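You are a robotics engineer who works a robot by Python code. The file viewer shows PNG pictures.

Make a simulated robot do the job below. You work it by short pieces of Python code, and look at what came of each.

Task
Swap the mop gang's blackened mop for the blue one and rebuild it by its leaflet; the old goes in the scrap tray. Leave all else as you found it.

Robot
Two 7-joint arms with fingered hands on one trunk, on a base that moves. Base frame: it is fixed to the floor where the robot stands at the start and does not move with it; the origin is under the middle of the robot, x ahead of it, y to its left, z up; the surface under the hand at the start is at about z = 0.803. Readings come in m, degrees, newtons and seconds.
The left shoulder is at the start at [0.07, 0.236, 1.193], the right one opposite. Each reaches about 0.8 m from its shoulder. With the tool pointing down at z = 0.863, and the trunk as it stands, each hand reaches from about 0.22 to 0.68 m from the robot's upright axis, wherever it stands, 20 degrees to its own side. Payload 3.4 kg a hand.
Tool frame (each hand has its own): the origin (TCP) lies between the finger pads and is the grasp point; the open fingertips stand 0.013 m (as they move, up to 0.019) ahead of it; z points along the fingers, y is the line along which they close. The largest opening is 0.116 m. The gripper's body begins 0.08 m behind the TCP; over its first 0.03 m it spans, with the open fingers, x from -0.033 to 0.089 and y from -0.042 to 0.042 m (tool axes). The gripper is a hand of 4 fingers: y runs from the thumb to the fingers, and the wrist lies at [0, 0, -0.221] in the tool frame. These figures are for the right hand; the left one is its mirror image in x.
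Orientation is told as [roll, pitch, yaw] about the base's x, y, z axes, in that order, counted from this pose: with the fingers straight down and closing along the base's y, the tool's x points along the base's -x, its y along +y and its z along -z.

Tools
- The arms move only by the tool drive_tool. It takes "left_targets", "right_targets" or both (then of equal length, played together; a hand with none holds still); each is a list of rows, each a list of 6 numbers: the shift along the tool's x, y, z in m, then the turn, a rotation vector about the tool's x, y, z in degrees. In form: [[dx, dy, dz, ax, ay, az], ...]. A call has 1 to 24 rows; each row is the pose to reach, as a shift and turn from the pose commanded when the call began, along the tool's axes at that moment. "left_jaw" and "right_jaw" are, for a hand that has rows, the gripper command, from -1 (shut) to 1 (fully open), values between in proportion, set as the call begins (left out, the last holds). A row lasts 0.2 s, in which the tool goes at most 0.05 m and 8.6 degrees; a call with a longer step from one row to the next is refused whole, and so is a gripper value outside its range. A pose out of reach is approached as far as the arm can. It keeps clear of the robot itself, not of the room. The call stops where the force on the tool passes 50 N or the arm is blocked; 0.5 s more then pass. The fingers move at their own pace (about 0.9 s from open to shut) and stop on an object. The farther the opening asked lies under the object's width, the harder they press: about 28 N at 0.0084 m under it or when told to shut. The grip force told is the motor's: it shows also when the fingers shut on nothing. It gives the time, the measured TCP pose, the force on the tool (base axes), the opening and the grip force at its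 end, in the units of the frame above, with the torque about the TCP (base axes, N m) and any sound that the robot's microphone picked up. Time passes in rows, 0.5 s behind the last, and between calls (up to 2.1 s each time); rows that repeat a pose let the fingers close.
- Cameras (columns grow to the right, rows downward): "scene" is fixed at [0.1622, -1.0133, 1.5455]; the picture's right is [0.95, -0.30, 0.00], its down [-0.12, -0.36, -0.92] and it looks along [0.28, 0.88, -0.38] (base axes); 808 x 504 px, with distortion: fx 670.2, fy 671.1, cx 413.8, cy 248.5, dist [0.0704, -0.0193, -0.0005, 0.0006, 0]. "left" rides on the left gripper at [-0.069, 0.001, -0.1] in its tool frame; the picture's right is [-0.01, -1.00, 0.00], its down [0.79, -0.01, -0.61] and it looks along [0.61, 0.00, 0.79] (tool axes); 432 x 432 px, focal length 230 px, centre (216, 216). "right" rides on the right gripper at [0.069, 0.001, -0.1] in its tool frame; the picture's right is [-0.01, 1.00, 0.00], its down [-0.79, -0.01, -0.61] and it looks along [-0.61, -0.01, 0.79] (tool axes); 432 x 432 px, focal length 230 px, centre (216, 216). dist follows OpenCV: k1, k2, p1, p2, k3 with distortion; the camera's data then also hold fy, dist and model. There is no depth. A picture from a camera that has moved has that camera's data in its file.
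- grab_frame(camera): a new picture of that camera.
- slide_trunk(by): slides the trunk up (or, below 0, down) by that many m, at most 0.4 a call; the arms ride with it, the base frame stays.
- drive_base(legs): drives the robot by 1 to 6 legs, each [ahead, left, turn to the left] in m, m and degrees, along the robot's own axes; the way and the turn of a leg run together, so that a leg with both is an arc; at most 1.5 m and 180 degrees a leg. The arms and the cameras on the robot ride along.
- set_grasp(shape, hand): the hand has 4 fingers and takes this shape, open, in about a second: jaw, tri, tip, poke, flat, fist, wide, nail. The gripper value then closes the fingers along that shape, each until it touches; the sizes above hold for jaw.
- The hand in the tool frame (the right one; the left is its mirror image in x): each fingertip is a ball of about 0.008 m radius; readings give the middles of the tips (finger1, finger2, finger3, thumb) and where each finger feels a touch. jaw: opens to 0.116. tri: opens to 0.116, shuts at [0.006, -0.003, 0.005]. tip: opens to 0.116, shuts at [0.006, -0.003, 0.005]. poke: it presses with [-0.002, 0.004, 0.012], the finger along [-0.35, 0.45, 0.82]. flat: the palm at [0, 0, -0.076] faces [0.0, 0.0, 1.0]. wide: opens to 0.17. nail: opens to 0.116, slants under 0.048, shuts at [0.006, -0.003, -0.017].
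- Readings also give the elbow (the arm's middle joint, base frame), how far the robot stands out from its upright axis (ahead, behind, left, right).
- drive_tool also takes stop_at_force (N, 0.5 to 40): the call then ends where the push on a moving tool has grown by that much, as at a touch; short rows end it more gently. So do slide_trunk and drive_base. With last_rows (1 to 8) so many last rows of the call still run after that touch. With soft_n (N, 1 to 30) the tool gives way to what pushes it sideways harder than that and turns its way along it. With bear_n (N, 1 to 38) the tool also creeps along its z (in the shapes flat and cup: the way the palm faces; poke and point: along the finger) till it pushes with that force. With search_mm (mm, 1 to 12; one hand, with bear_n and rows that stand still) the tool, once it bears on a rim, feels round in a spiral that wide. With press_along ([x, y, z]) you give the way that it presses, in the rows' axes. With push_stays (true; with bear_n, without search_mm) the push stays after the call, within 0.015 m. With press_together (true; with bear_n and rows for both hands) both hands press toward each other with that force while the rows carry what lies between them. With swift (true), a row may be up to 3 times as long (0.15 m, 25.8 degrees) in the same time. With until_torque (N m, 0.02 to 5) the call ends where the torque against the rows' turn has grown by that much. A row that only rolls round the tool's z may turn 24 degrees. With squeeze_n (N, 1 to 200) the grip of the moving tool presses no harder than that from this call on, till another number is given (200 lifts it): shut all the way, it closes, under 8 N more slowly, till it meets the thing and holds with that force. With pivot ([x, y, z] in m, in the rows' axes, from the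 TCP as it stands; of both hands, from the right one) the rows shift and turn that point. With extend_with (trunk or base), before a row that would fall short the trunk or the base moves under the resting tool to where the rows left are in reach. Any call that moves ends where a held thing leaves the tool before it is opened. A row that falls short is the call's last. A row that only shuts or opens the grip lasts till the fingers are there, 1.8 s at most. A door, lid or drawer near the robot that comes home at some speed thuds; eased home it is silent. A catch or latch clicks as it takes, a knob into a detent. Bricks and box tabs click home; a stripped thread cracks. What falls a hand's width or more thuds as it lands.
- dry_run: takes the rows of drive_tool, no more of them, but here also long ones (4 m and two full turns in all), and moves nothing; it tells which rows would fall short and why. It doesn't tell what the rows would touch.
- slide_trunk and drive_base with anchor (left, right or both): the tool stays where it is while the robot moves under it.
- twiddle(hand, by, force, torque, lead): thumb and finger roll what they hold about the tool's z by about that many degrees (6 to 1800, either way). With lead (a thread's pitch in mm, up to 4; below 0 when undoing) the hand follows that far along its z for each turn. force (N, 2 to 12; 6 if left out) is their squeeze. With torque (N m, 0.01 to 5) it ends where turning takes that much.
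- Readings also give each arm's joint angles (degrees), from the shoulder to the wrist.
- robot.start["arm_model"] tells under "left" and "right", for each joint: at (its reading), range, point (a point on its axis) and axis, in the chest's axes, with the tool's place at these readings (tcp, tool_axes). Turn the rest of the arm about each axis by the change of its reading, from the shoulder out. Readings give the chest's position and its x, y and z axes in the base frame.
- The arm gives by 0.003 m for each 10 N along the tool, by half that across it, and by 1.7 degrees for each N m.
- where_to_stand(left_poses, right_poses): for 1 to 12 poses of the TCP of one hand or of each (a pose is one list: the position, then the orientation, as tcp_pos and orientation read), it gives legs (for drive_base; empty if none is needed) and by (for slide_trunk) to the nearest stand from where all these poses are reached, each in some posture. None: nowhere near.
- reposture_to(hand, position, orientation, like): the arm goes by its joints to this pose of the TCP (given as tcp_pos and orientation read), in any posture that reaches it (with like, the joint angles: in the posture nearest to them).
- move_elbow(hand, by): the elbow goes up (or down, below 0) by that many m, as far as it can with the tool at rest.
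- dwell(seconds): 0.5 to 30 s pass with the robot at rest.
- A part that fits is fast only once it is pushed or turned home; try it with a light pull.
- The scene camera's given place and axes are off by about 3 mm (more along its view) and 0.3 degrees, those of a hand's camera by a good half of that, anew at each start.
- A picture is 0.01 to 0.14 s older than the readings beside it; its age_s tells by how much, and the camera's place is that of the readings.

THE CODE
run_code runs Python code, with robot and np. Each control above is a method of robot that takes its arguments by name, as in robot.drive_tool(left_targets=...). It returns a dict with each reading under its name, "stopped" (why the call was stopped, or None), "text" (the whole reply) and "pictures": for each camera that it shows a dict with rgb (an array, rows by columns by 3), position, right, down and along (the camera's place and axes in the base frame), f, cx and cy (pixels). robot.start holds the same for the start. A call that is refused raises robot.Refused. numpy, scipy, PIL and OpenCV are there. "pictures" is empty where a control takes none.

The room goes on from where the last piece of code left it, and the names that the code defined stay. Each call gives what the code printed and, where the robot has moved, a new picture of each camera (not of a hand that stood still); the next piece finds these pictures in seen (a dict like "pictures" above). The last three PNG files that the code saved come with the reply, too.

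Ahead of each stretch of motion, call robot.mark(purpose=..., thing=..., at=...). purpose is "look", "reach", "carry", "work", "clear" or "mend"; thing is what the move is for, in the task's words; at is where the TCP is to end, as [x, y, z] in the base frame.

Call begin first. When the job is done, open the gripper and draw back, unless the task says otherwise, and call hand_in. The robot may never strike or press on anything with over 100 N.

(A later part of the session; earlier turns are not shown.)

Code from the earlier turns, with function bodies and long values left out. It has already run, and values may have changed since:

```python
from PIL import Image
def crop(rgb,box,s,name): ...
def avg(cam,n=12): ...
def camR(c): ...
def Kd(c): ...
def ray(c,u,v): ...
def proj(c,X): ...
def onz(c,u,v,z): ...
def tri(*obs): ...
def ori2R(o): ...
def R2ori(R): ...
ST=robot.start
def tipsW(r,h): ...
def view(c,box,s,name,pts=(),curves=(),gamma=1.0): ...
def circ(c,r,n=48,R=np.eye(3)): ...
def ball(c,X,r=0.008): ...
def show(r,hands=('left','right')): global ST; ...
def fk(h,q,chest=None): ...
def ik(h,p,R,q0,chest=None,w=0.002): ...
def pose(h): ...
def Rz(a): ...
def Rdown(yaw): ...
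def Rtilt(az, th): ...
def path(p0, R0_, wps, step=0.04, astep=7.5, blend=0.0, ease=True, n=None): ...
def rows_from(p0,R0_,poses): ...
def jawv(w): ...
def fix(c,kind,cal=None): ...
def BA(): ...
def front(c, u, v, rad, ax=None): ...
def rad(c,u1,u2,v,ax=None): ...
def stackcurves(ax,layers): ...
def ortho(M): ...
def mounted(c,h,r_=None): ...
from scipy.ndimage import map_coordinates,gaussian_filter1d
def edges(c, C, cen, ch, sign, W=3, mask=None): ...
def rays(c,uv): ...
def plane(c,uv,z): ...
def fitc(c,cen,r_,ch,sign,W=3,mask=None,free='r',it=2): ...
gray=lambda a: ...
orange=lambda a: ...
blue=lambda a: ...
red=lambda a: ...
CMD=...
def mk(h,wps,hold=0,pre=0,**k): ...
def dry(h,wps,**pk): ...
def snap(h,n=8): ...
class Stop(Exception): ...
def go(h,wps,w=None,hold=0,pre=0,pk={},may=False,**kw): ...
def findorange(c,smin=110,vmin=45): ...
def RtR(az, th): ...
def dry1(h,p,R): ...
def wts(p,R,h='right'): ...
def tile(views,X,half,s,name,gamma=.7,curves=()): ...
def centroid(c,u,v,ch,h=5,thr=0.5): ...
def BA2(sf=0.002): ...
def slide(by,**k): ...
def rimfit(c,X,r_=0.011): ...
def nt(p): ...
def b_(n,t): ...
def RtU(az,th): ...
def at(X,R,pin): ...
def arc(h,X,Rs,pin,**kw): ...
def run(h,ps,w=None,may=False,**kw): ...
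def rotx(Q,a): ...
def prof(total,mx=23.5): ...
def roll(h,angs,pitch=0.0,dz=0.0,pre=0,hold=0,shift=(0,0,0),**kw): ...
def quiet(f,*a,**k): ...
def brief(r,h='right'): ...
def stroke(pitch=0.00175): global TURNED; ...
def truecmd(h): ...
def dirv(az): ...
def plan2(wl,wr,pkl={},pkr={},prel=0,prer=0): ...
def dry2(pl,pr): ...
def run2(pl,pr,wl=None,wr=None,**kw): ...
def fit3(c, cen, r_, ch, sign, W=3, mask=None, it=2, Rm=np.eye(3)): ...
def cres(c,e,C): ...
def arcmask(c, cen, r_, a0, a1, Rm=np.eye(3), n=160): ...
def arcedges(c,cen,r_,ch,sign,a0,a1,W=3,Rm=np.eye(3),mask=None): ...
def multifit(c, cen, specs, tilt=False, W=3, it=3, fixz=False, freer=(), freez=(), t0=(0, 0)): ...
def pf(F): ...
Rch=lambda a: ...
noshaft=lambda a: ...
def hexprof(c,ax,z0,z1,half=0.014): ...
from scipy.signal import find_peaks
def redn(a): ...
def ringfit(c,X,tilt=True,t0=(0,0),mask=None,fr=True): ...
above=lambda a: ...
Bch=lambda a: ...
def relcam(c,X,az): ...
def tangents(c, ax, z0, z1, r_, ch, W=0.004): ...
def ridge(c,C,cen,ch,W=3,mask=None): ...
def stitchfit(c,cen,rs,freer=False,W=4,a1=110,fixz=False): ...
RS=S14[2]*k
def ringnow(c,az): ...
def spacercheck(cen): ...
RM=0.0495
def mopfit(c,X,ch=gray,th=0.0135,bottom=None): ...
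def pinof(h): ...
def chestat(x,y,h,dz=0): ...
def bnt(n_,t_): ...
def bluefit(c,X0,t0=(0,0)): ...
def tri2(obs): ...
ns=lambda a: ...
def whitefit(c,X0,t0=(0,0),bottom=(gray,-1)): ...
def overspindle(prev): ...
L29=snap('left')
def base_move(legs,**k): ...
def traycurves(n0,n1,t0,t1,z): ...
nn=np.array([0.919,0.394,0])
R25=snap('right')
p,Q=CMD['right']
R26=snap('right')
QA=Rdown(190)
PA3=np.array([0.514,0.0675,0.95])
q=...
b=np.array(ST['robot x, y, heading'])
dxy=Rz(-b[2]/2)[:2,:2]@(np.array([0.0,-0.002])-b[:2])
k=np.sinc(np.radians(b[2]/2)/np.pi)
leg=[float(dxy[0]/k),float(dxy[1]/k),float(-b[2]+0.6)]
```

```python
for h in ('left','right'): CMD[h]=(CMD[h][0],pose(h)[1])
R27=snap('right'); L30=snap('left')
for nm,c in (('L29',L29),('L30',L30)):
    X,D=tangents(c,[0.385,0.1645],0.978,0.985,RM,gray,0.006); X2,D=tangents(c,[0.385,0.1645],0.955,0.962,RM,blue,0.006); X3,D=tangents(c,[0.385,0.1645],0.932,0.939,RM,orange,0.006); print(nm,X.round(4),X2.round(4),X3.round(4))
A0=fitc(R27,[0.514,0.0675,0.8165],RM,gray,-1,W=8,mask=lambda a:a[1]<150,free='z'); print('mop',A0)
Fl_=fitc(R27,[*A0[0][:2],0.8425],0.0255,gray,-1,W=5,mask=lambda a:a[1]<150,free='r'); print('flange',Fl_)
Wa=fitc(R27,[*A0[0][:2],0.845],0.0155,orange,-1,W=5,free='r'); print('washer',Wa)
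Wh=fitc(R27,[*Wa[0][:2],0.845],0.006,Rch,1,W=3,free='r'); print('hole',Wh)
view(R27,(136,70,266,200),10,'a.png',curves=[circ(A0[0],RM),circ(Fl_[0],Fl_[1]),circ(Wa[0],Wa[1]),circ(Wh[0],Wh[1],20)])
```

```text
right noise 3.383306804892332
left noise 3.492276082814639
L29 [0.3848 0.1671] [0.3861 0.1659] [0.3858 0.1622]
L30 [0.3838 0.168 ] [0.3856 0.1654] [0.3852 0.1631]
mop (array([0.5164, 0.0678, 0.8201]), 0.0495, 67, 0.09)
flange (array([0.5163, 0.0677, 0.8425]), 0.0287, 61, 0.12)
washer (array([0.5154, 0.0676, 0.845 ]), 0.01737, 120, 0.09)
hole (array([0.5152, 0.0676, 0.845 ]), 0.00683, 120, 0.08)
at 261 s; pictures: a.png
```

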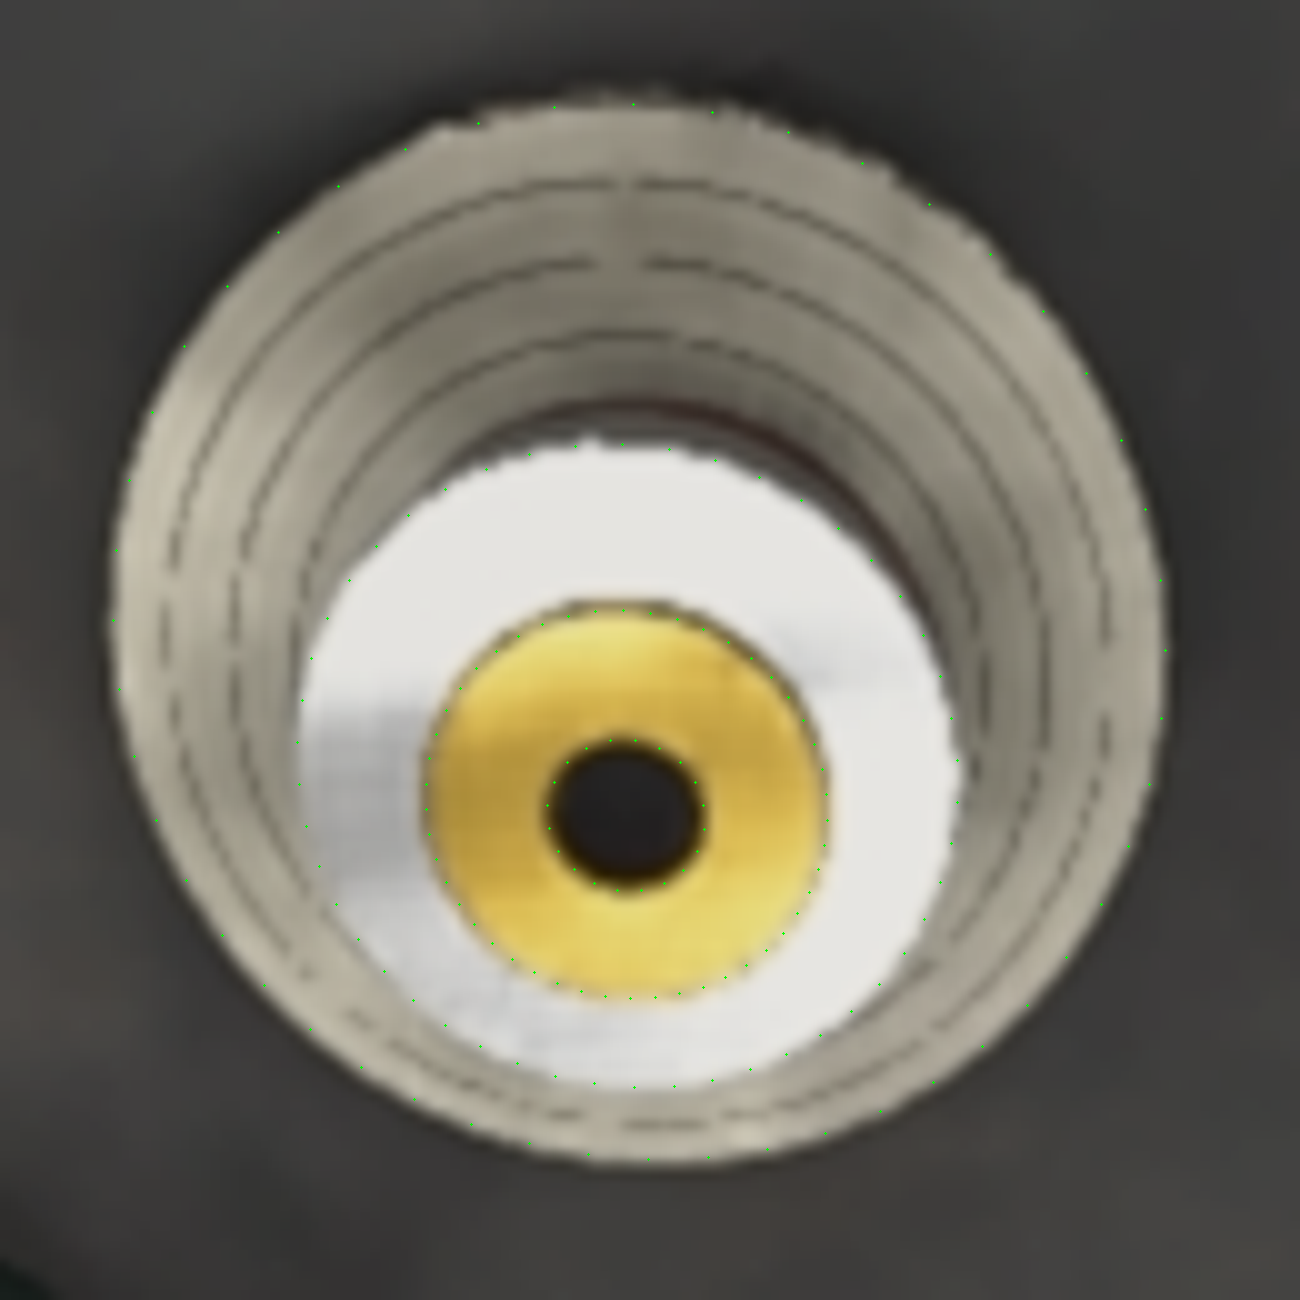

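```python
AC=np.array([0.5153,0.0677])
r=go('right',[([*AC,0.87],QA),([*AC,0.8183],QA)],pk=dict(step=0.03,blend=0.7))
R28=snap('right')
A0=fitc(R28,[*AC,0.8165],RM,gray,-1,W=8,mask=lambda a:a[1]<150,free='z'); print('mop',A0, 'tcp',ST['right_tcp_pos'])
print(tipsW(ST,'right').round(4))
```

```text
6 rows
t 263.7 stopped: None
right {'tcp_pos': [0.5165, 0.0702, 0.8157], 'orientation': [0.0, 0.0, -170.0], 'force': [0.4, -0.2, 0.7], 'ft_torque': [0.02, 0.02, 0.0], 'width': 0.1158, 'gripper_force': 0.0, 'shape': 'tip', 'fingertips': [[0.0195, 0.0652, 0.0045], [-0.0188, 0.0654, 0.0048], [-0.0189, -0.0657, 0.0049], [0.0197, -0.0664, 0.0044]], 'joint angles': [72.4, -13.8, -93.6, 36.9, -101.0, 76.6, -47.5], 'elbow': [0.3141, -0.148, 1.1122]}
{"right joints allow a turn about the tool's z of": [220.0, -120.0], 'trunk travel left (down, up)': [-0.701, 0.239], 'robot x, y, heading': [0.0006, -0.0008, 0.2], 'chest position': [-0.0003, -0.0018, 1.194]}
  off command, mm [ 1.2  2.5 -2.6]
right noise 2.4807064108329637
mop (array([0.5161, 0.0681, 0.8167]), 0.0495, 35, 0.11) tcp [0.5165, 0.0702, 0.8157]
[[0.547  0.0094 0.8112]
 [0.5093 0.0025 0.8109]
 [0.4865 0.1316 0.8108]
 [0.5244 0.139  0.8113]]
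at 264 s; pictures: scene, right
```

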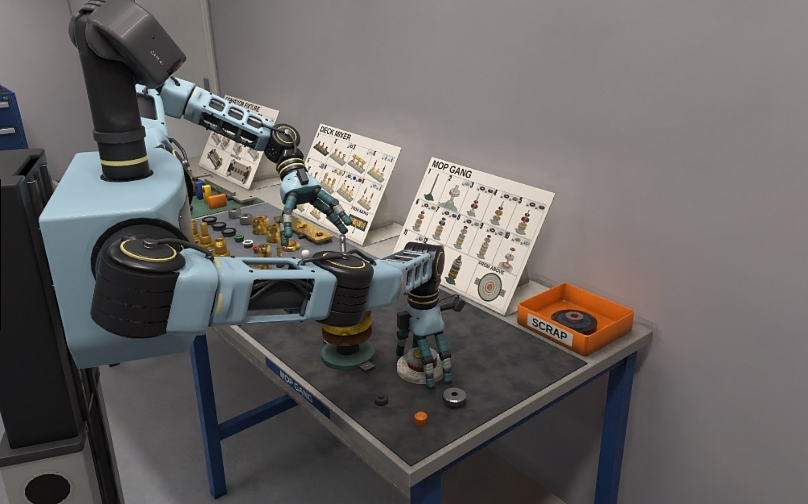

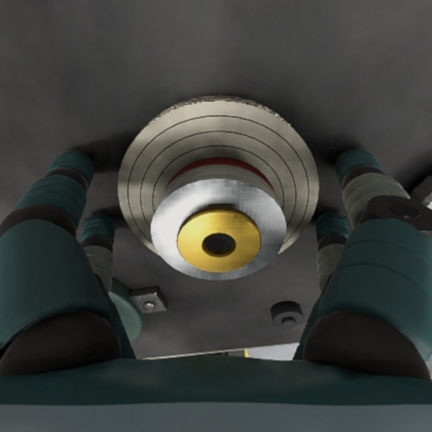

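```python
p,Q=CMD['right']
r=run('right',[(p+[-0.0004,-0.0018,0.001],Q)]*4,w=0,squeeze_n=25)
R29=snap('right')
def pilefit(c):
    p,Q=c['tcp']
    A0=fitc(c,p+[0,0,0.0005],RM,gray,-1,W=6,mask=lambda a:a[1]<150,free='z')
    Fl_=fitc(c,[*A0[0][:2],A0[0][2]+0.026],0.0285,gray,0,W=5,mask=lambda a:a[1]>215,free='z')
    Wa=fitc(c,[*A0[0][:2],A0[0][2]+0.0285],0.0174,orange,-1,W=5,free='z')
    Wh=fitc(c,Wa[0],0.0068,Rch,1,W=3,free='r')
    for nm,F in (('mop',A0),('flange',Fl_),('washer',Wa),('hole',Wh)): print(nm,F[0].round(4),'rel tcp',((F[0]-p)*1000).round(1),F[1:])
    return A0,Fl_,Wa,Wh
PF=pilefit(R29)
view(R29,(106,80,326,300),5,'a.png',curves=[circ(F[0],F[1]) for F in PF])
```

```text
4 rows
t 265.1 stopped: None
right {'tcp_pos': [0.5154, 0.0672, 0.8171], 'orientation': [0.0, 0.0, -170.0], 'force': [0.6, -0.3, 0.7], 'mean force': [0.08, 0.17, 0.13], 'ft_torque': [-0.01, -0.01, -0.01], 'width': 0.0923, 'gripper_force': 12.5, 'shape': 'tip', 'fingertips': [[0.0193, 0.0536, 0.0056], [-0.0188, 0.0526, 0.004], [-0.0189, -0.0549, 0.0042], [0.019, -0.0552, 0.0052]], 'touch': [None, [-0.0158, 0.0476, 0.0036], [-0.0172, -0.0485, 0.0024], None], 'joint angles': [72.5, -12.6, -93.7, 38.9, -101.1, 76.8, -46.7], 'elbow': [0.3139, -0.1552, 1.1145]}
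{"right joints allow a turn about the tool's z of": [220.0, -120.0], 'trunk travel left (down, up)': [-0.701, 0.239], 'robot x, y, heading': [0.0006, -0.0008, 0.2], 'chest position': [-0.0001, -0.0019, 1.194]}
  off command, mm [ 0.5  1.3 -2.2]
right noise 2.153119863270041
mop [0.5157 0.0677 0.8176] rel tcp [0.3 0.5 0.5] (0.0495, 36, 0.13)
flange [0.5161 0.0678 0.8405] rel tcp [ 0.7  0.6 23.4] (0.0285, 75, 0.1)
washer [0.5156 0.0675 0.8439] rel tcp [ 0.2  0.3 26.8] (0.0174, 120, 0.11)
hole [0.5151 0.0674 0.8439] rel tcp [-0.3  0.2 26.8] (0.00706, 120, 0.05)
at 265 s; pictures: scene, right, a.png
```

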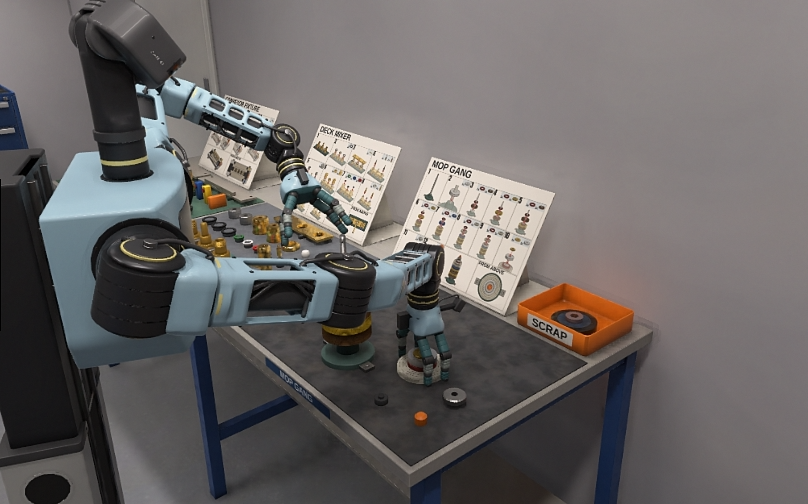

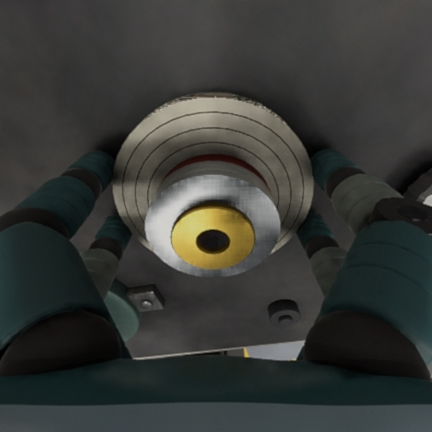

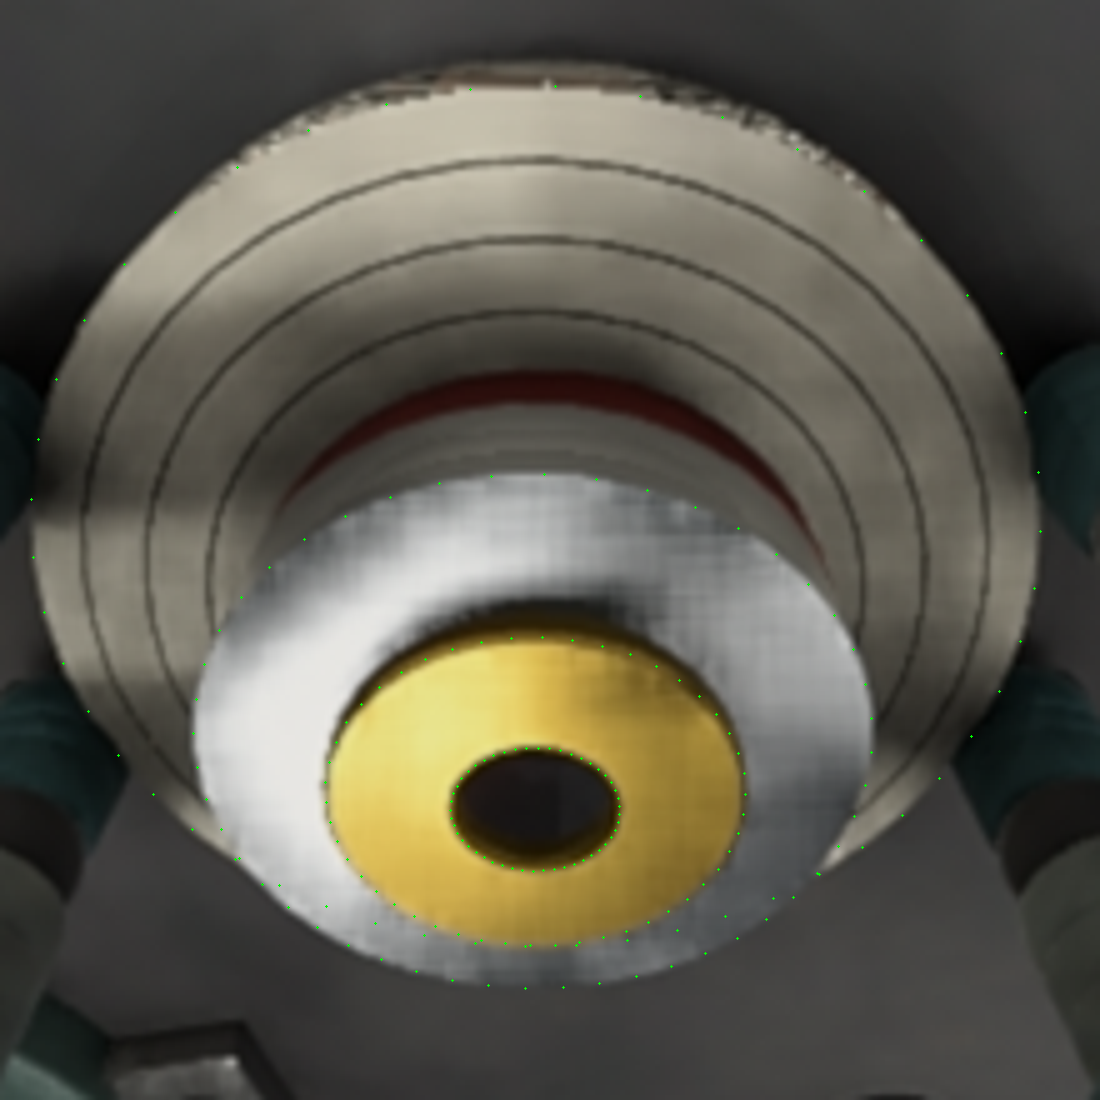

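```python
p0,Q0=CMD['right']; pe=np.array([0.3848,0.1642,1.095])
ps=[(p0+[0,0,z],Q0) for z in (0.003,0.012)]
ps+=path(*ps[-1],[(p0+[-0.015,0.012,0.22],QA),(pe+[0.055,-0.04,0.02],QA),(pe+[0,0,0.02],QA),(pe,QA)],step=0.03,blend=0.65)
t=robot.dry_run(right_targets=rows_from(p0,Q0,ps))['text']; print(t[:80]); assert t.startswith('every row')
print([a[0].round(3).tolist() for a in ps])
robot.mark(purpose='carry',thing='second white mop with spacer, flange and washer onto the spindle',at=[0.3848,0.1642,1.010])
r=run('right',ps,may=True)
R30=snap('right'); L31=snap('left'); PF=pilefit(R30)
a=view(R30,(96,40,336,300),3,None); b=view(L31,(154,150,274,280),6,None,gamma=0.8)
Image.fromarray(np.hstack([a,b])).save('a.png')
```

```text
every row is in reach
right fingertips at the last pose, as now bent (base frame
[[0.515, 0.066, 0.822], [0.515, 0.066, 0.831], [0.514, 0.067, 0.847], [0.512, 0.068, 0.876], [0.51, 0.07, 0.904], [0.508, 0.072, 0.933], [0.505, 0.073, 0.963], [0.503, 0.075, 0.991], [0.501, 0.077, 1.02], [0.494, 0.082, 1.045], [0.478, 0.094, 1.066], [0.462, 0.107, 1.086], [0.446, 0.119, 1.106], [0.425, 0.135, 1.115], [0.402, 0.151, 1.115], [0.385, 0.164, 1.107], [0.385, 0.164, 1.095]]
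17 rows
t 269.2 stopped: None
right {'tcp_pos': [0.3844, 0.1666, 1.0966], 'orientation': [0.0, 0.0, -170.0], 'force': [-0.9, -0.3, -2.1], 'ft_torque': [-0.03, -0.01, 0.02], 'width': 0.0862, 'gripper_force': 25.2, 'shape': 'tip', 'fingertips': [[0.0187, 0.0496, 0.0059], [-0.019, 0.0506, 0.0049], [-0.019, -0.0514, 0.0055], [0.0196, -0.0504, 0.0057]], 'touch': [[0.0176, 0.0458, 0.0054], [-0.0175, 0.047, 0.0034], [-0.0176, -0.0468, 0.0031], [0.018, -0.0458, 0.0034]], 'joint angles': [104.7, -18.6, -81.9, 60.8, -79.4, 99.4, -18.8], 'elbow': [0.3055, -0.1275, 1.2615]}
{"right joints allow a turn about the tool's z of": [190.0, -150.0], 'trunk travel left (down, up)': [-0.701, 0.239], 'robot x, y, heading': [0.0006, -0.0008, 0.2], 'chest position': [-0.0006, -0.003, 1.1956]}
  off command, mm [-0.4  2.4  1.6]
right noise 4.7824243838351705
left noise 1.7589857522805508
mop [0.3851 0.1664 1.0967] rel tcp [ 0.7 -0.2  0.1] (0.0495, 36, 0.11)
flange [0.3854 0.1665 1.1199] rel tcp [ 1.  -0.1 23.3] (0.0285, 74, 0.09)
washer [0.3848 0.1662 1.123 ] rel tcp [ 0.4 -0.4 26.4] (0.0174, 120, 0.08)
hole [0.3843 0.166  1.123 ] rel tcp [-0.1 -0.6 26.4] (0.00706, 120, 0.05)
at 269 s; pictures: scene, right, a.png
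```

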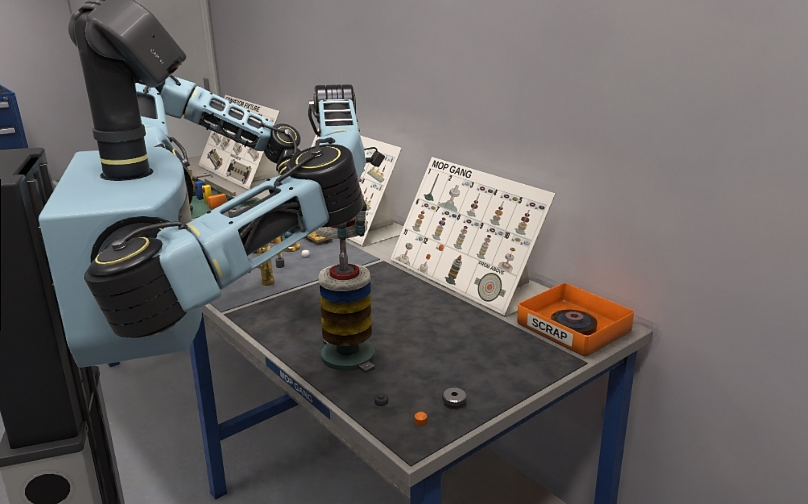

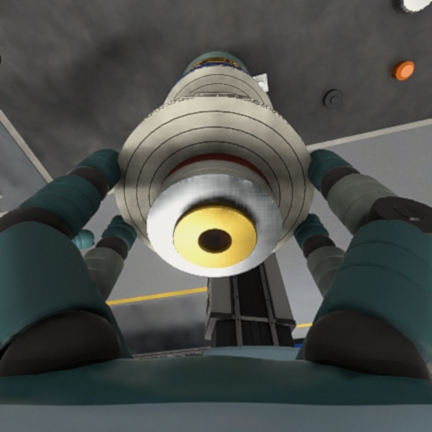

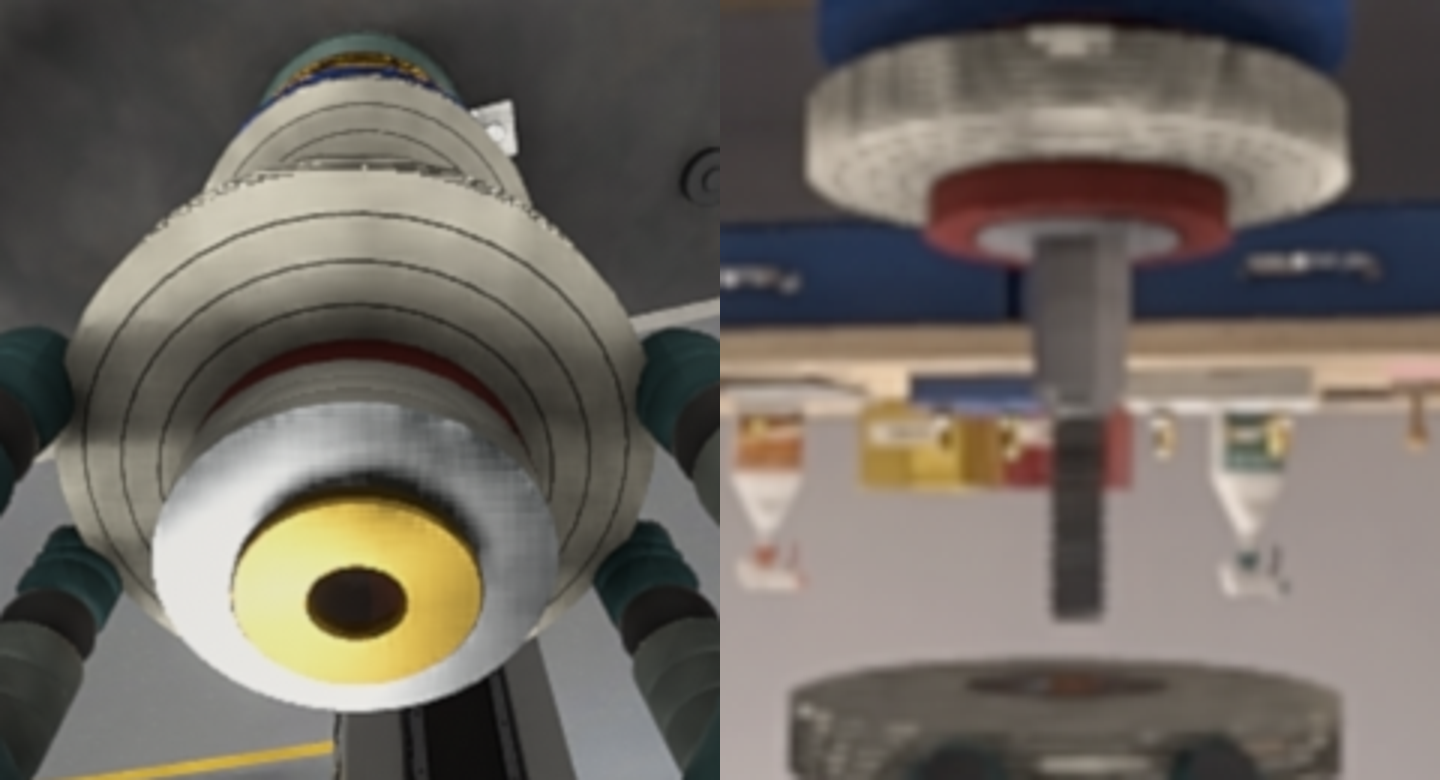

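```python
def side(c,zA):
    XA,_=tangents(c,[0.385,0.1645],zA-0.010,zA-0.003,RM,gray,0.006); XB,_=tangents(c,[0.385,0.1645],0.978,0.985,RM,gray,0.006)
    XT,_=tangents(c,[0.385,0.1645],1.052,1.066,0.0057,gray,0.004)
    w=np.array([0.385,0.1645])-c['position'][:2]; w/=np.linalg.norm(w); u=np.array([-w[1],w[0]])
    lat=lambda X:(X-c['position'][:2])@u/((X-c['position'][:2])@w)*0.26*1000
    print('A',XA.round(4),'B',XB.round(4),'lateral mm: A %.2f thread %.2f B %.2f'%(lat(XA),lat(XT),lat(XB)),'u',u.round(2))
def Bfit(c):
    Bf=fitc(c,[0.385,0.1645,0.9872],RM,Rch,-1,W=6,mask=lambda a:a[1]<min(108,1e9),free=None); print('B from above',Bf); return Bf
side(L31,1.0967)
Bf=Bfit(R30)
view(R30,(146,45,286,125),10,'a.png',curves=[circ(Bf[0],RM,90),circ(Bf[0],RS[2],90),circ(Bf[0],RS[1],90)])
```

```text
A [0.3826 0.1657] B [0.3843 0.1667] lateral mm: A -2.13 thread -0.15 B -0.15 u [0.97 0.23]
B from above (array([0.3874, 0.1648, 0.9872]), 0.0495, 41, 0.12)
at 269 s; pictures: a.png
```

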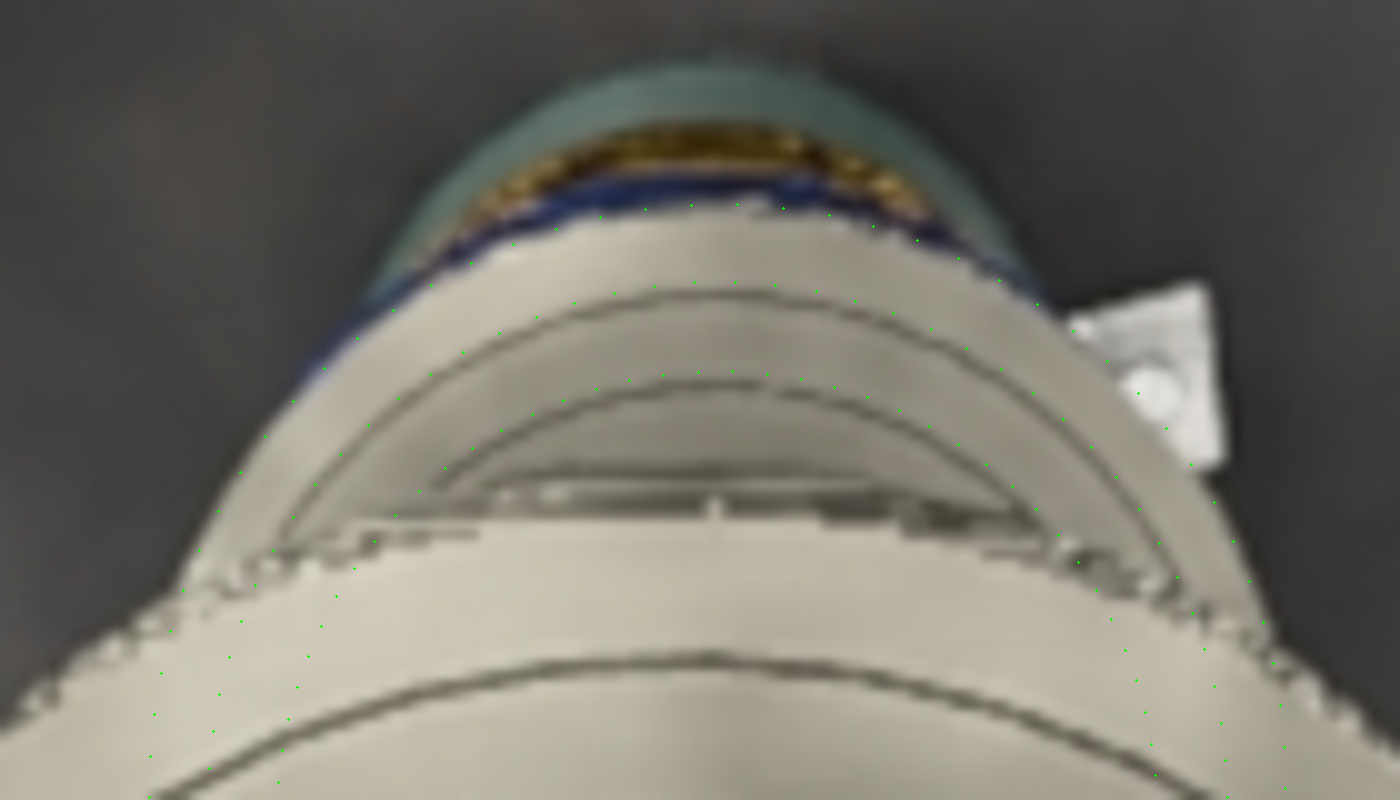

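```python
p,Q=CMD['right']; d=np.array([0.0025,-0.0015,0])
r=run('right',[(p+d+[0,0,-z],Q) for z in (0.006,0.013,0.022,0.034,0.045)],may=True,stop_at_force=4)
R31=snap('right'); L32=snap('left'); PF=pilefit(R31)
def Bfit(c,lim):
    Bf=fitc(c,[0.386,0.1645,0.9872],RM,Rch,-1,W=4,mask=lambda a:a[1]<lim,free=None); print('B from above',Bf); return Bf
Bf=Bfit(R31,112)
XA,_=tangents(L32,[0.385,0.1645],PF[0][0][2]-0.010,PF[0][0][2]-0.003,RM,gray,0.006); XB,_=tangents(L32,[0.385,0.1645],0.978,0.985,RM,gray,0.006); print(XA.round(4),XB.round(4))
a=view(R31,(96,40,336,300),3,None,curves=[circ(Bf[0],RM,90)]); b=view(L32,(154,150,274,280),6,None,gamma=0.8)
Image.fromarray(np.hstack([a,b])).save('a.png')
```

```text
5 rows
t 271.7 stopped: None
right {'tcp_pos': [0.3875, 0.1638, 1.052], 'orientation': [0.0, 0.0, -170.0], 'force': [-0.3, -0.1, -2.5], 'ft_torque': [0.0, 0.0, -0.01], 'width': 0.0866, 'gripper_force': 24.8, 'shape': 'tip', 'fingertips': [[0.0187, 0.0496, 0.0059], [-0.019, 0.0506, 0.0049], [-0.019, -0.0514, 0.0055], [0.0194, -0.0509, 0.0053]], 'touch': [[0.0168, 0.0465, 0.0049], [-0.0167, 0.0469, 0.0023], [-0.0167, -0.0473, 0.0027], [0.0172, -0.0454, 0.0033]], 'joint angles': [100.2, -16.9, -85.8, 64.4, -81.8, 95.1, -18.0], 'elbow': [0.3117, -0.1375, 1.2409]}
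{"right joints allow a turn about the tool's z of": [190.0, -150.0], 'trunk travel left (down, up)': [-0.701, 0.239], 'robot x, y, heading': [0.0006, -0.0008, 0.2], 'chest position': [-0.0007, -0.003, 1.1956]}
  off command, mm [0.2 1.1 2. ]
right noise 3.6541886301970536
left noise 2.988327865233065
mop [0.3881 0.1636 1.0518] rel tcp [ 0.6 -0.2 -0.2] (0.0495, 37, 0.06)
flange [0.3884 0.1636 1.0753] rel tcp [ 0.9 -0.2 23.3] (0.0285, 75, 0.09)
washer [0.3879 0.1634 1.0784] rel tcp [ 0.4 -0.4 26.4] (0.0174, 120, 0.07)
hole [0.3875 0.1632 1.0784] rel tcp [-0.  -0.6 26.4] (0.00711, 120, 0.05)
B from above (array([0.3868, 0.1644, 0.9872]), 0.0495, 34, 0.14)
[0.3872 0.1587] [0.3838 0.1674]
at 272 s; pictures: scene, right, a.png
```

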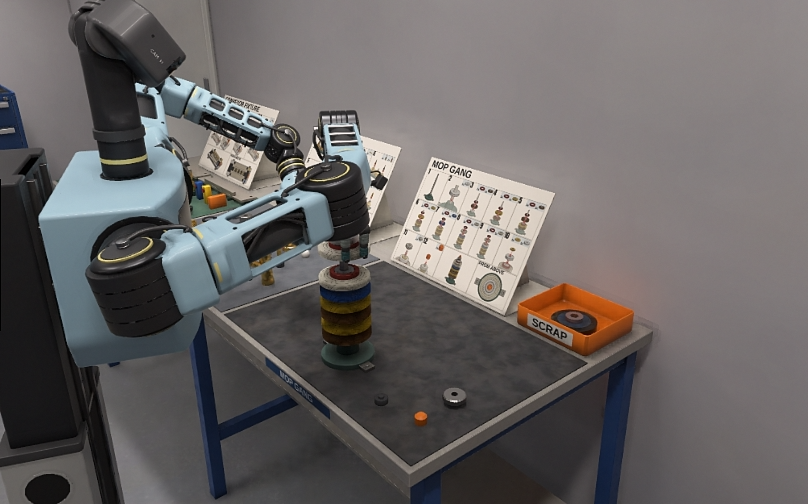

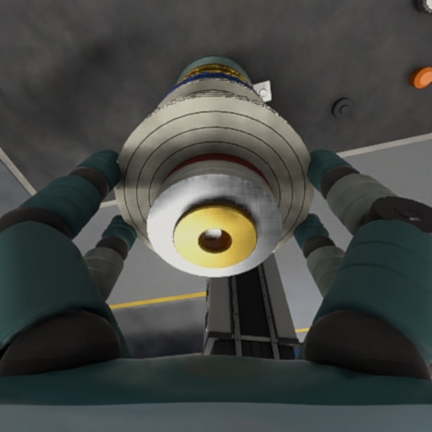

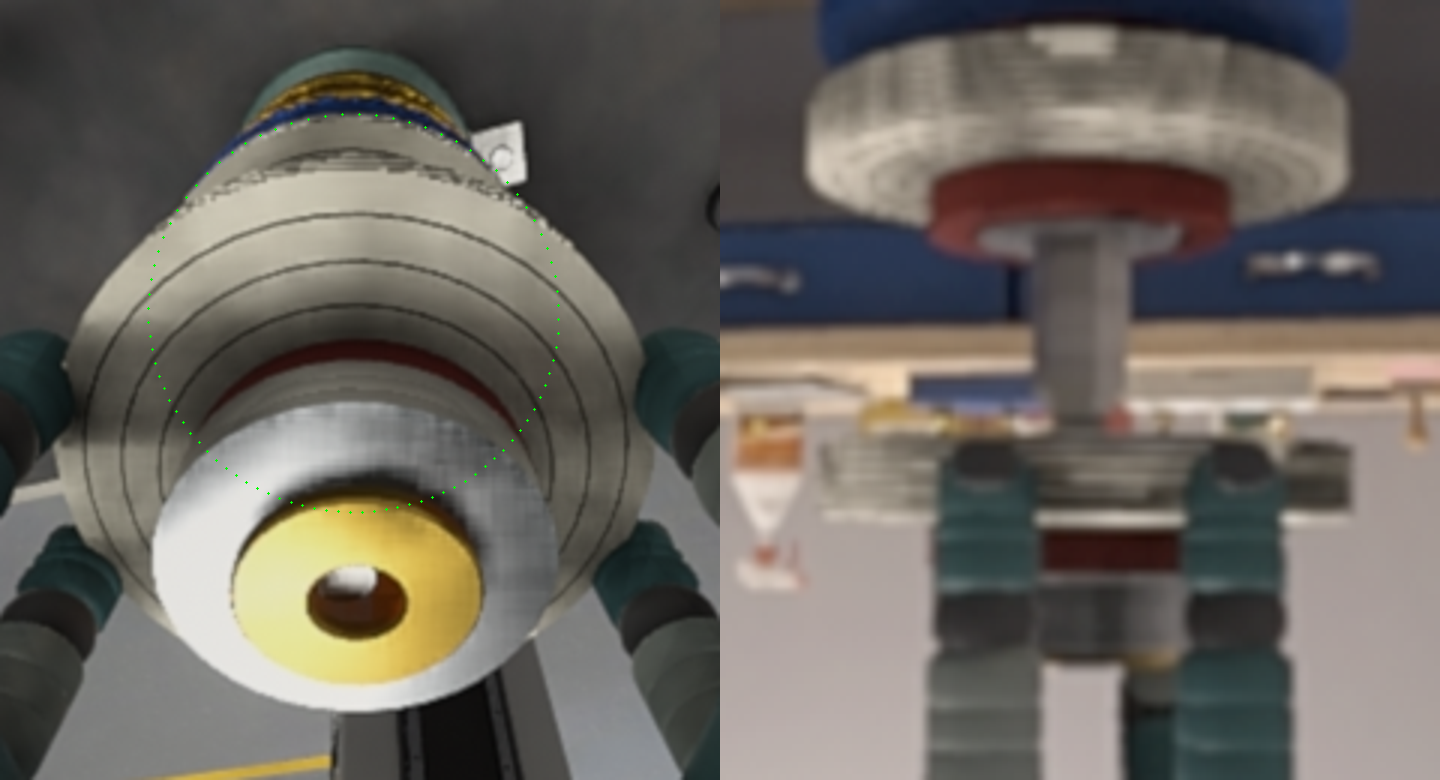

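```python
p,Q=CMD['right']; d=np.array([-0.0009,0.0009,0])
r=run('right',[(p+d+[0,0,-z],Q) for z in (0.002,0.004,0.0065,0.009,0.012,0.015)],may=True,stop_at_force=5)
R32=snap('right'); L33=snap('left'); PF=pilefit(R32)
a=view(R32,(96,40,336,300),3,None); b=view(L33,(154,150,274,280),6,None,gamma=0.8)
Image.fromarray(np.hstack([a,b])).save('a.png')
```

```text
6 rows
t 273.6 stopped: None
right {'tcp_pos': [0.3866, 0.1649, 1.0358], 'orientation': [-0.1, 0.0, -170.0], 'force': [-1.6, 0.7, -1.7], 'ft_torque': [0.03, 0.03, -0.02], 'width': 0.0866, 'gripper_force': 24.9, 'shape': 'tip', 'fingertips': [[0.0187, 0.0496, 0.0059], [-0.019, 0.0506, 0.0049], [-0.019, -0.0514, 0.0055], [0.0194, -0.0509, 0.0053]], 'touch': [[0.0176, 0.0462, 0.0052], [-0.0169, 0.0464, 0.0031], [-0.0178, -0.0476, 0.0028], [0.017, -0.0462, 0.0036]], 'joint angles': [98.6, -16.7, -87.2, 65.3, -82.7, 93.5, -17.6], 'elbow': [0.3169, -0.1346, 1.2344]}
{"right joints allow a turn about the tool's z of": [190.0, -150.0], 'trunk travel left (down, up)': [-0.701, 0.239], 'robot x, y, heading': [0.0006, -0.0008, 0.2], 'chest position': [-0.0015, -0.002, 1.1962]}
  off command, mm [0.2 1.3 0.8]
right noise 2.698428227732183
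left noise 3.41210619496056
mop [0.3871 0.1648 1.0354] rel tcp [ 0.5 -0.1 -0.4] (0.0495, 37, 0.07)
flange [0.3874 0.1648 1.0591] rel tcp [ 0.8 -0.1 23.3] (0.0285, 75, 0.08)
washer [0.3867 0.1654 1.0623] rel tcp [ 0.1  0.5 26.5] (0.0174, 120, 0.07)
hole [0.3864 0.1651 1.0623] rel tcp [-0.2  0.2 26.5] (0.0071, 98, 0.08)
at 274 s; pictures: scene, right, a.png
```

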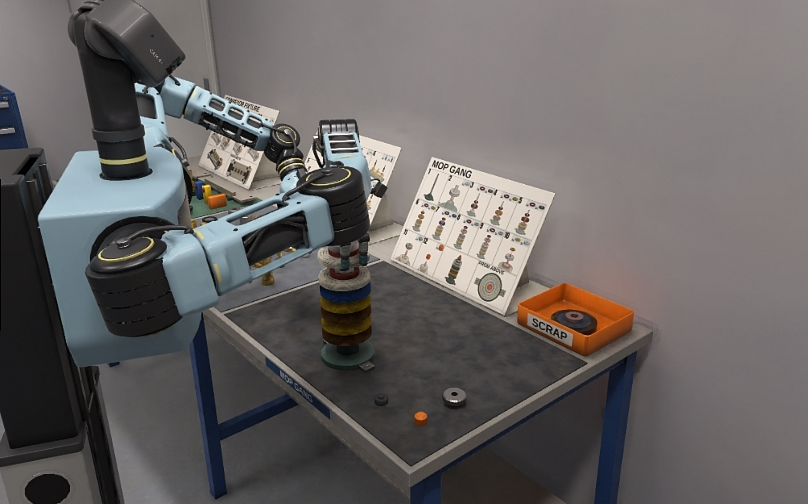

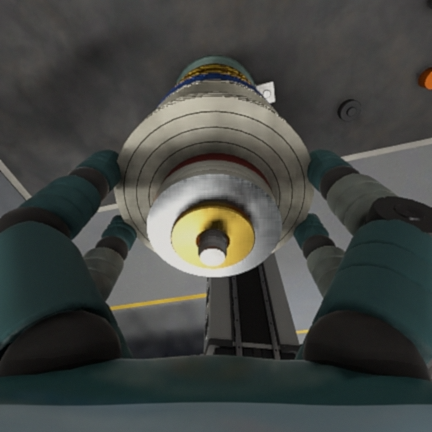

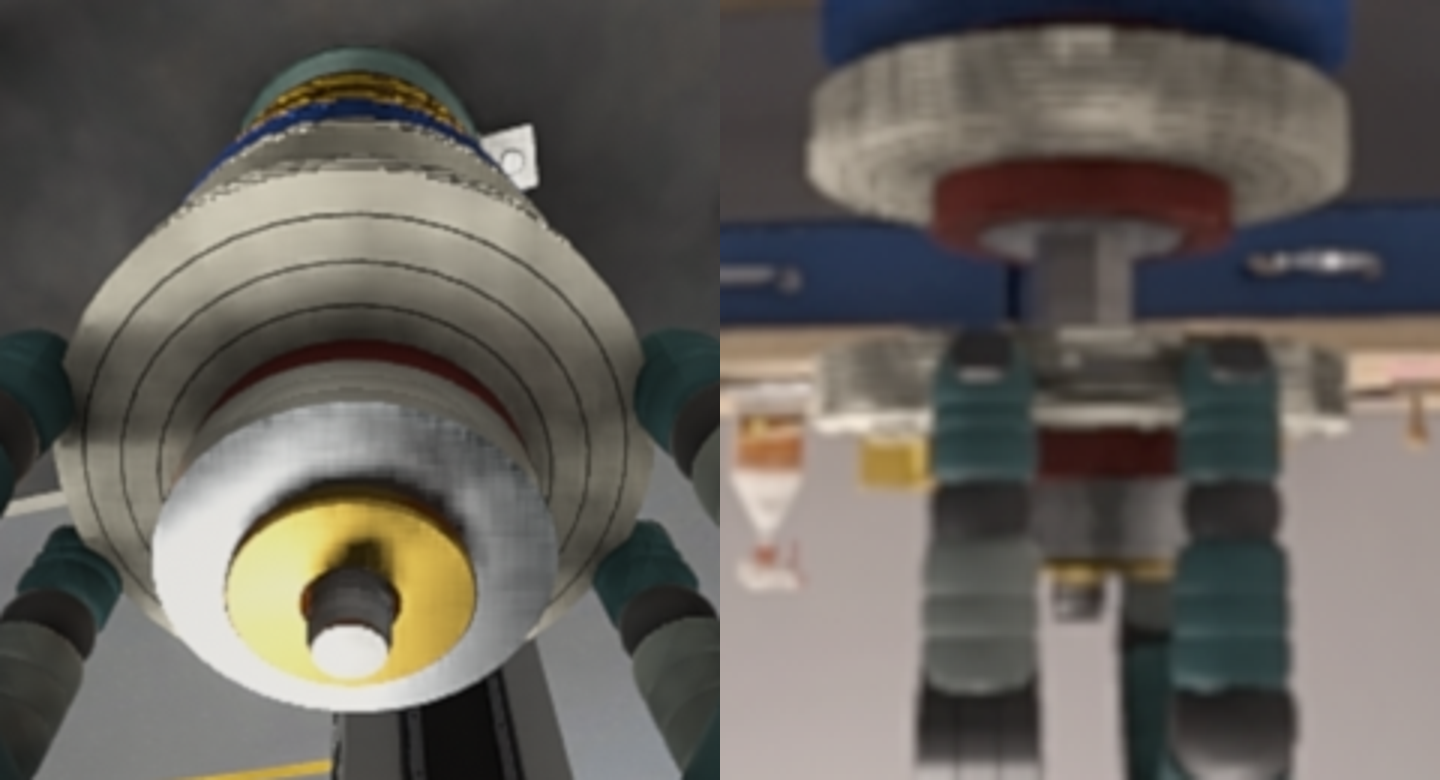

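```python
p,Q=CMD['right']; d=np.array([-0.0003,0.0003,0])
r=run('right',[(p+d+[0,0,-z],Q) for z in (0.005,0.011,0.016,0.021,0.0245,0.027)],may=True,stop_at_force=5)
R33=snap('right'); L34=snap('left'); PF=pilefit(R33)
a=view(R33,(96,40,336,300),3,None); b=view(L34,(154,130,274,260),6,None,gamma=0.8)
Image.fromarray(np.hstack([a,b])).save('a.png')
```

```text
6 rows
t 275.5 stopped: stopped in row 6 (right hand): the force on the tool changed by as much as was asked; the commanded pose now lies on the row's line, as far along as the tool got
right {'tcp_pos': [0.3875, 0.1643, 1.0134], 'orientation': [0.0, 0.0, -170.0], 'force': [1.1, 0.1, 0.0], 'ft_torque': [0.0, 0.0, 0.01], 'width': 0.0866, 'gripper_force': 24.7, 'shape': 'tip', 'fingertips': [[0.0187, 0.0496, 0.0059], [-0.019, 0.0506, 0.0049], [-0.019, -0.0514, 0.0055], [0.0194, -0.0509, 0.0053]], 'touch': [[0.0167, 0.0459, 0.0053], [-0.0168, 0.0471, 0.0023], [-0.017, -0.0463, 0.003], [0.017, -0.0454, 0.0023]], 'joint angles': [96.5, -16.7, -89.2, 66.2, -83.9, 91.4, -17.1], 'elbow': [0.3153, -0.1344, 1.2266]}
{"right joints allow a turn about the tool's z of": [190.0, -150.0], 'trunk travel left (down, up)': [-0.702, 0.238], 'robot x, y, heading': [0.0006, -0.0008, 0.2], 'chest position': [-0.0011, -0.0024, 1.1965], 'stopped in row 6 (right hand)': "the force on the tool changed by as much as was asked; the commanded pose now lies on the row's line, as far along as the tool got"}
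  off command, mm [1.4 0.4 5.4]
right noise 2.9932594353732487
left noise 3.8911074860818746
mop [0.3881 0.1641 1.0131] rel tcp [ 0.6 -0.2 -0.3] (0.0495, 37, 0.09)
flange [0.3884 0.1642 1.0367] rel tcp [ 0.9 -0.1 23.3] (0.0285, 68, 0.08)
washer [0.3881 0.1648 1.0402] rel tcp [ 0.6  0.5 26.8] (0.0174, 106, 0.12)
hole [0.3872 0.1644 1.0402] rel tcp [-0.3  0.1 26.8] (0.0073, 105, 0.21)
at 276 s; pictures: scene, right, a.png
```

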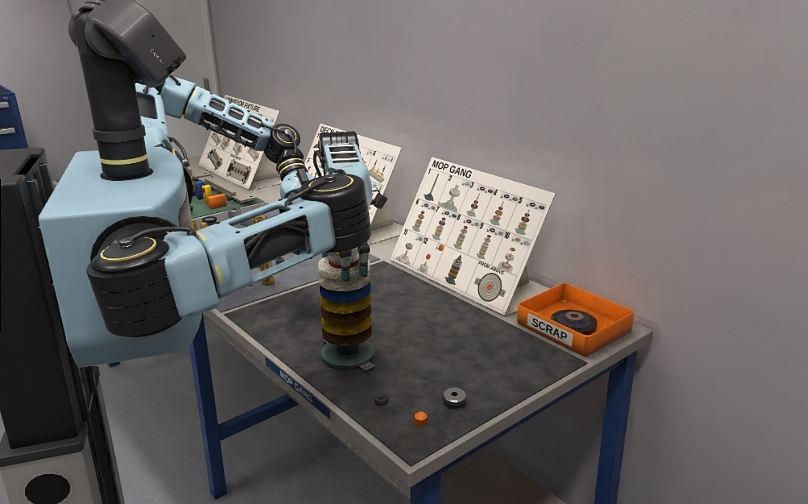

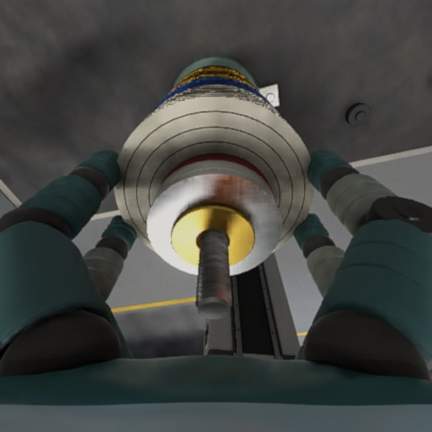

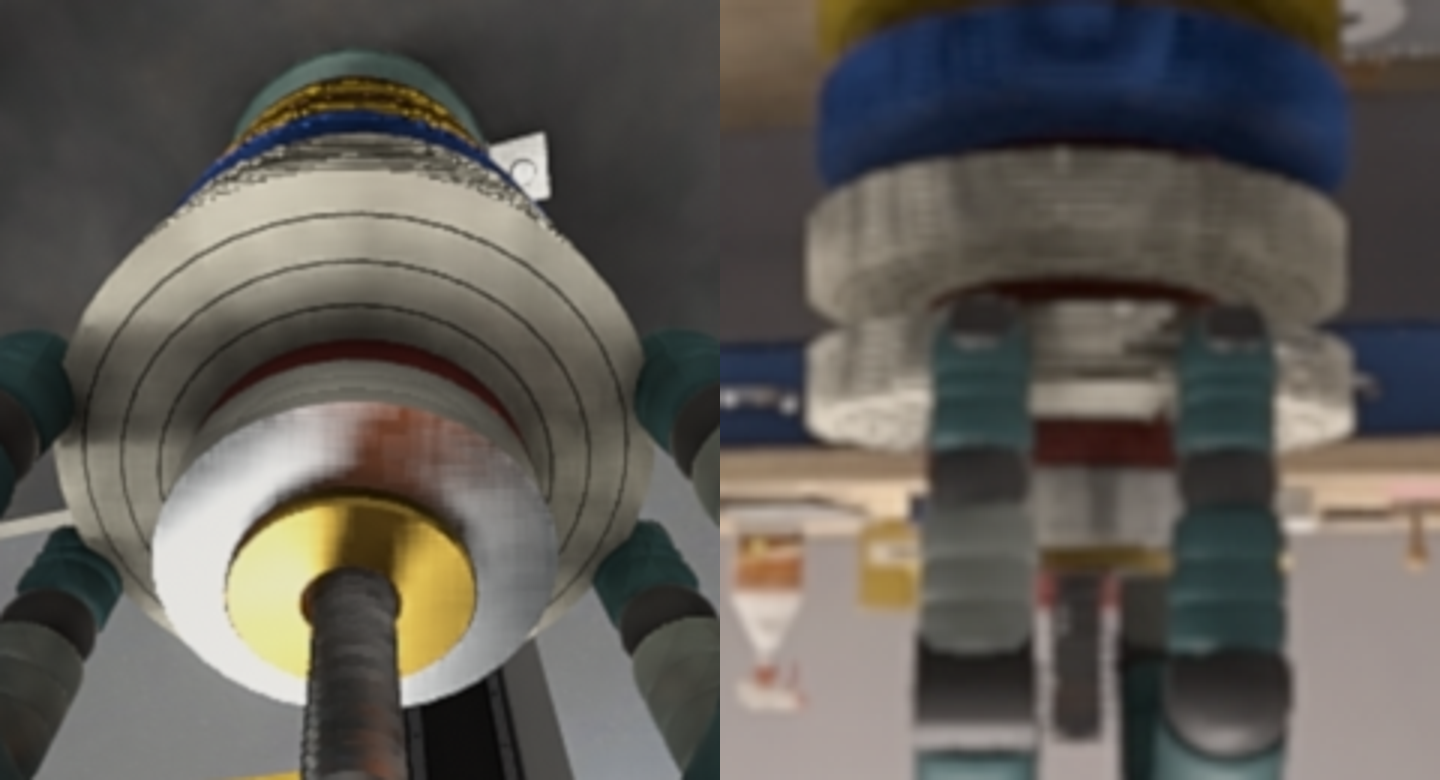

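```python
def zprofile(c,ax,r_,z0=0.91,z1=1.085,off=0.0,half=0.004):
    w=np.array(ax)-c['position'][:2]; w/=np.linalg.norm(w); u=np.array([-w[1],w[0]]); zs=np.arange(z0,z1,0.0001); out=[]
    for s in np.linspace(off-half,off+half,9):
        xy=np.array(ax)+u*s-w*np.sqrt(r_*r_-s*s); q=proj(c,np.c_[np.tile(xy,(len(zs),1)),zs]); out.append([map_coordinates(c['rgb'][...,k].astype(float),[q[:,1]-.5,q[:,0]-.5],order=1) for k in range(3)])
    return zs,np.mean(out,0).T
def zedges(c,ax,r_,z0,z1,th=0.35,**k):
    zs,P=zprofile(c,ax,r_,z0,z1,**k); g=gaussian_filter1d(P.mean(1),4,order=1); pk=find_peaks(abs(g),height=th,distance=8)[0]; return [(round(float(zs[i]),4),round(float(g[i]),1)) for i in pk]
ax=[0.3850,0.1645]
print('rim',zedges(L34,ax,RM,0.92,1.02))
print('rim, before',zedges(L30,ax,RM,0.92,1.0))
print('flange',zedges(L34,ax,0.0285,1.005,1.045))
print('washer',zedges(L34,ax,0.0174,1.03,1.045))
print('tip',zedges(L34,ax,0.004,1.06,1.08,half=0.002))
lay=[(0.9415+0.0228*k+dz,RM) for k in range(4) for dz in (0,-0.012)]
view(L34,(154,110,274,260),7,'a.png',curves=stackcurves(ax,lay),gamma=0.8)
```

```text
rim [(0.9208, -0.5), (0.9283, 1.5), (0.9371, 0.5), (0.9388, 0.6), (0.9436, -1.1), (0.9466, -0.8), (0.9526, 0.7), (0.9583, -0.4), (0.9626, 0.5), (0.9671, -0.4), (0.974, -0.4), (0.9762, 2.4), (0.9809, 0.5), (0.9847, 0.6), (0.9858, -0.4), (0.9885, -0.8), (0.9932, 0.6), (0.9959, -1.9), (0.9999, 3.6), (1.0034, -0.4), (1.0053, 0.6), (1.0078, -1.1), (1.0099, -1.2), (1.0125, 3.9), (1.0174, -4.8)]
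rim, before [(0.9208, -0.4), (0.9273, 3.2), (0.9396, -1.0), (0.9431, -1.0), (0.9522, 0.6), (0.9597, 0.4), (0.9635, -0.5), (0.9667, -0.5), (0.9753, 5.2), (0.9817, -3.5), (0.9843, 0.6), (0.9879, 6.8), (0.99, -2.0), (0.9915, 1.0), (0.9955, -7.2)]
flange [(1.006, -1.1), (1.0088, 3.6), (1.0142, -4.4), (1.0232, 1.8), (1.0271, 0.4), (1.0336, 0.5), (1.0363, -2.5), (1.0412, -0.4)]
washer [(1.0329, 0.5), (1.0357, -2.4), (1.0409, -0.4)]
tip [(1.0706, 3.9)]
at 276 s; pictures: a.png
```

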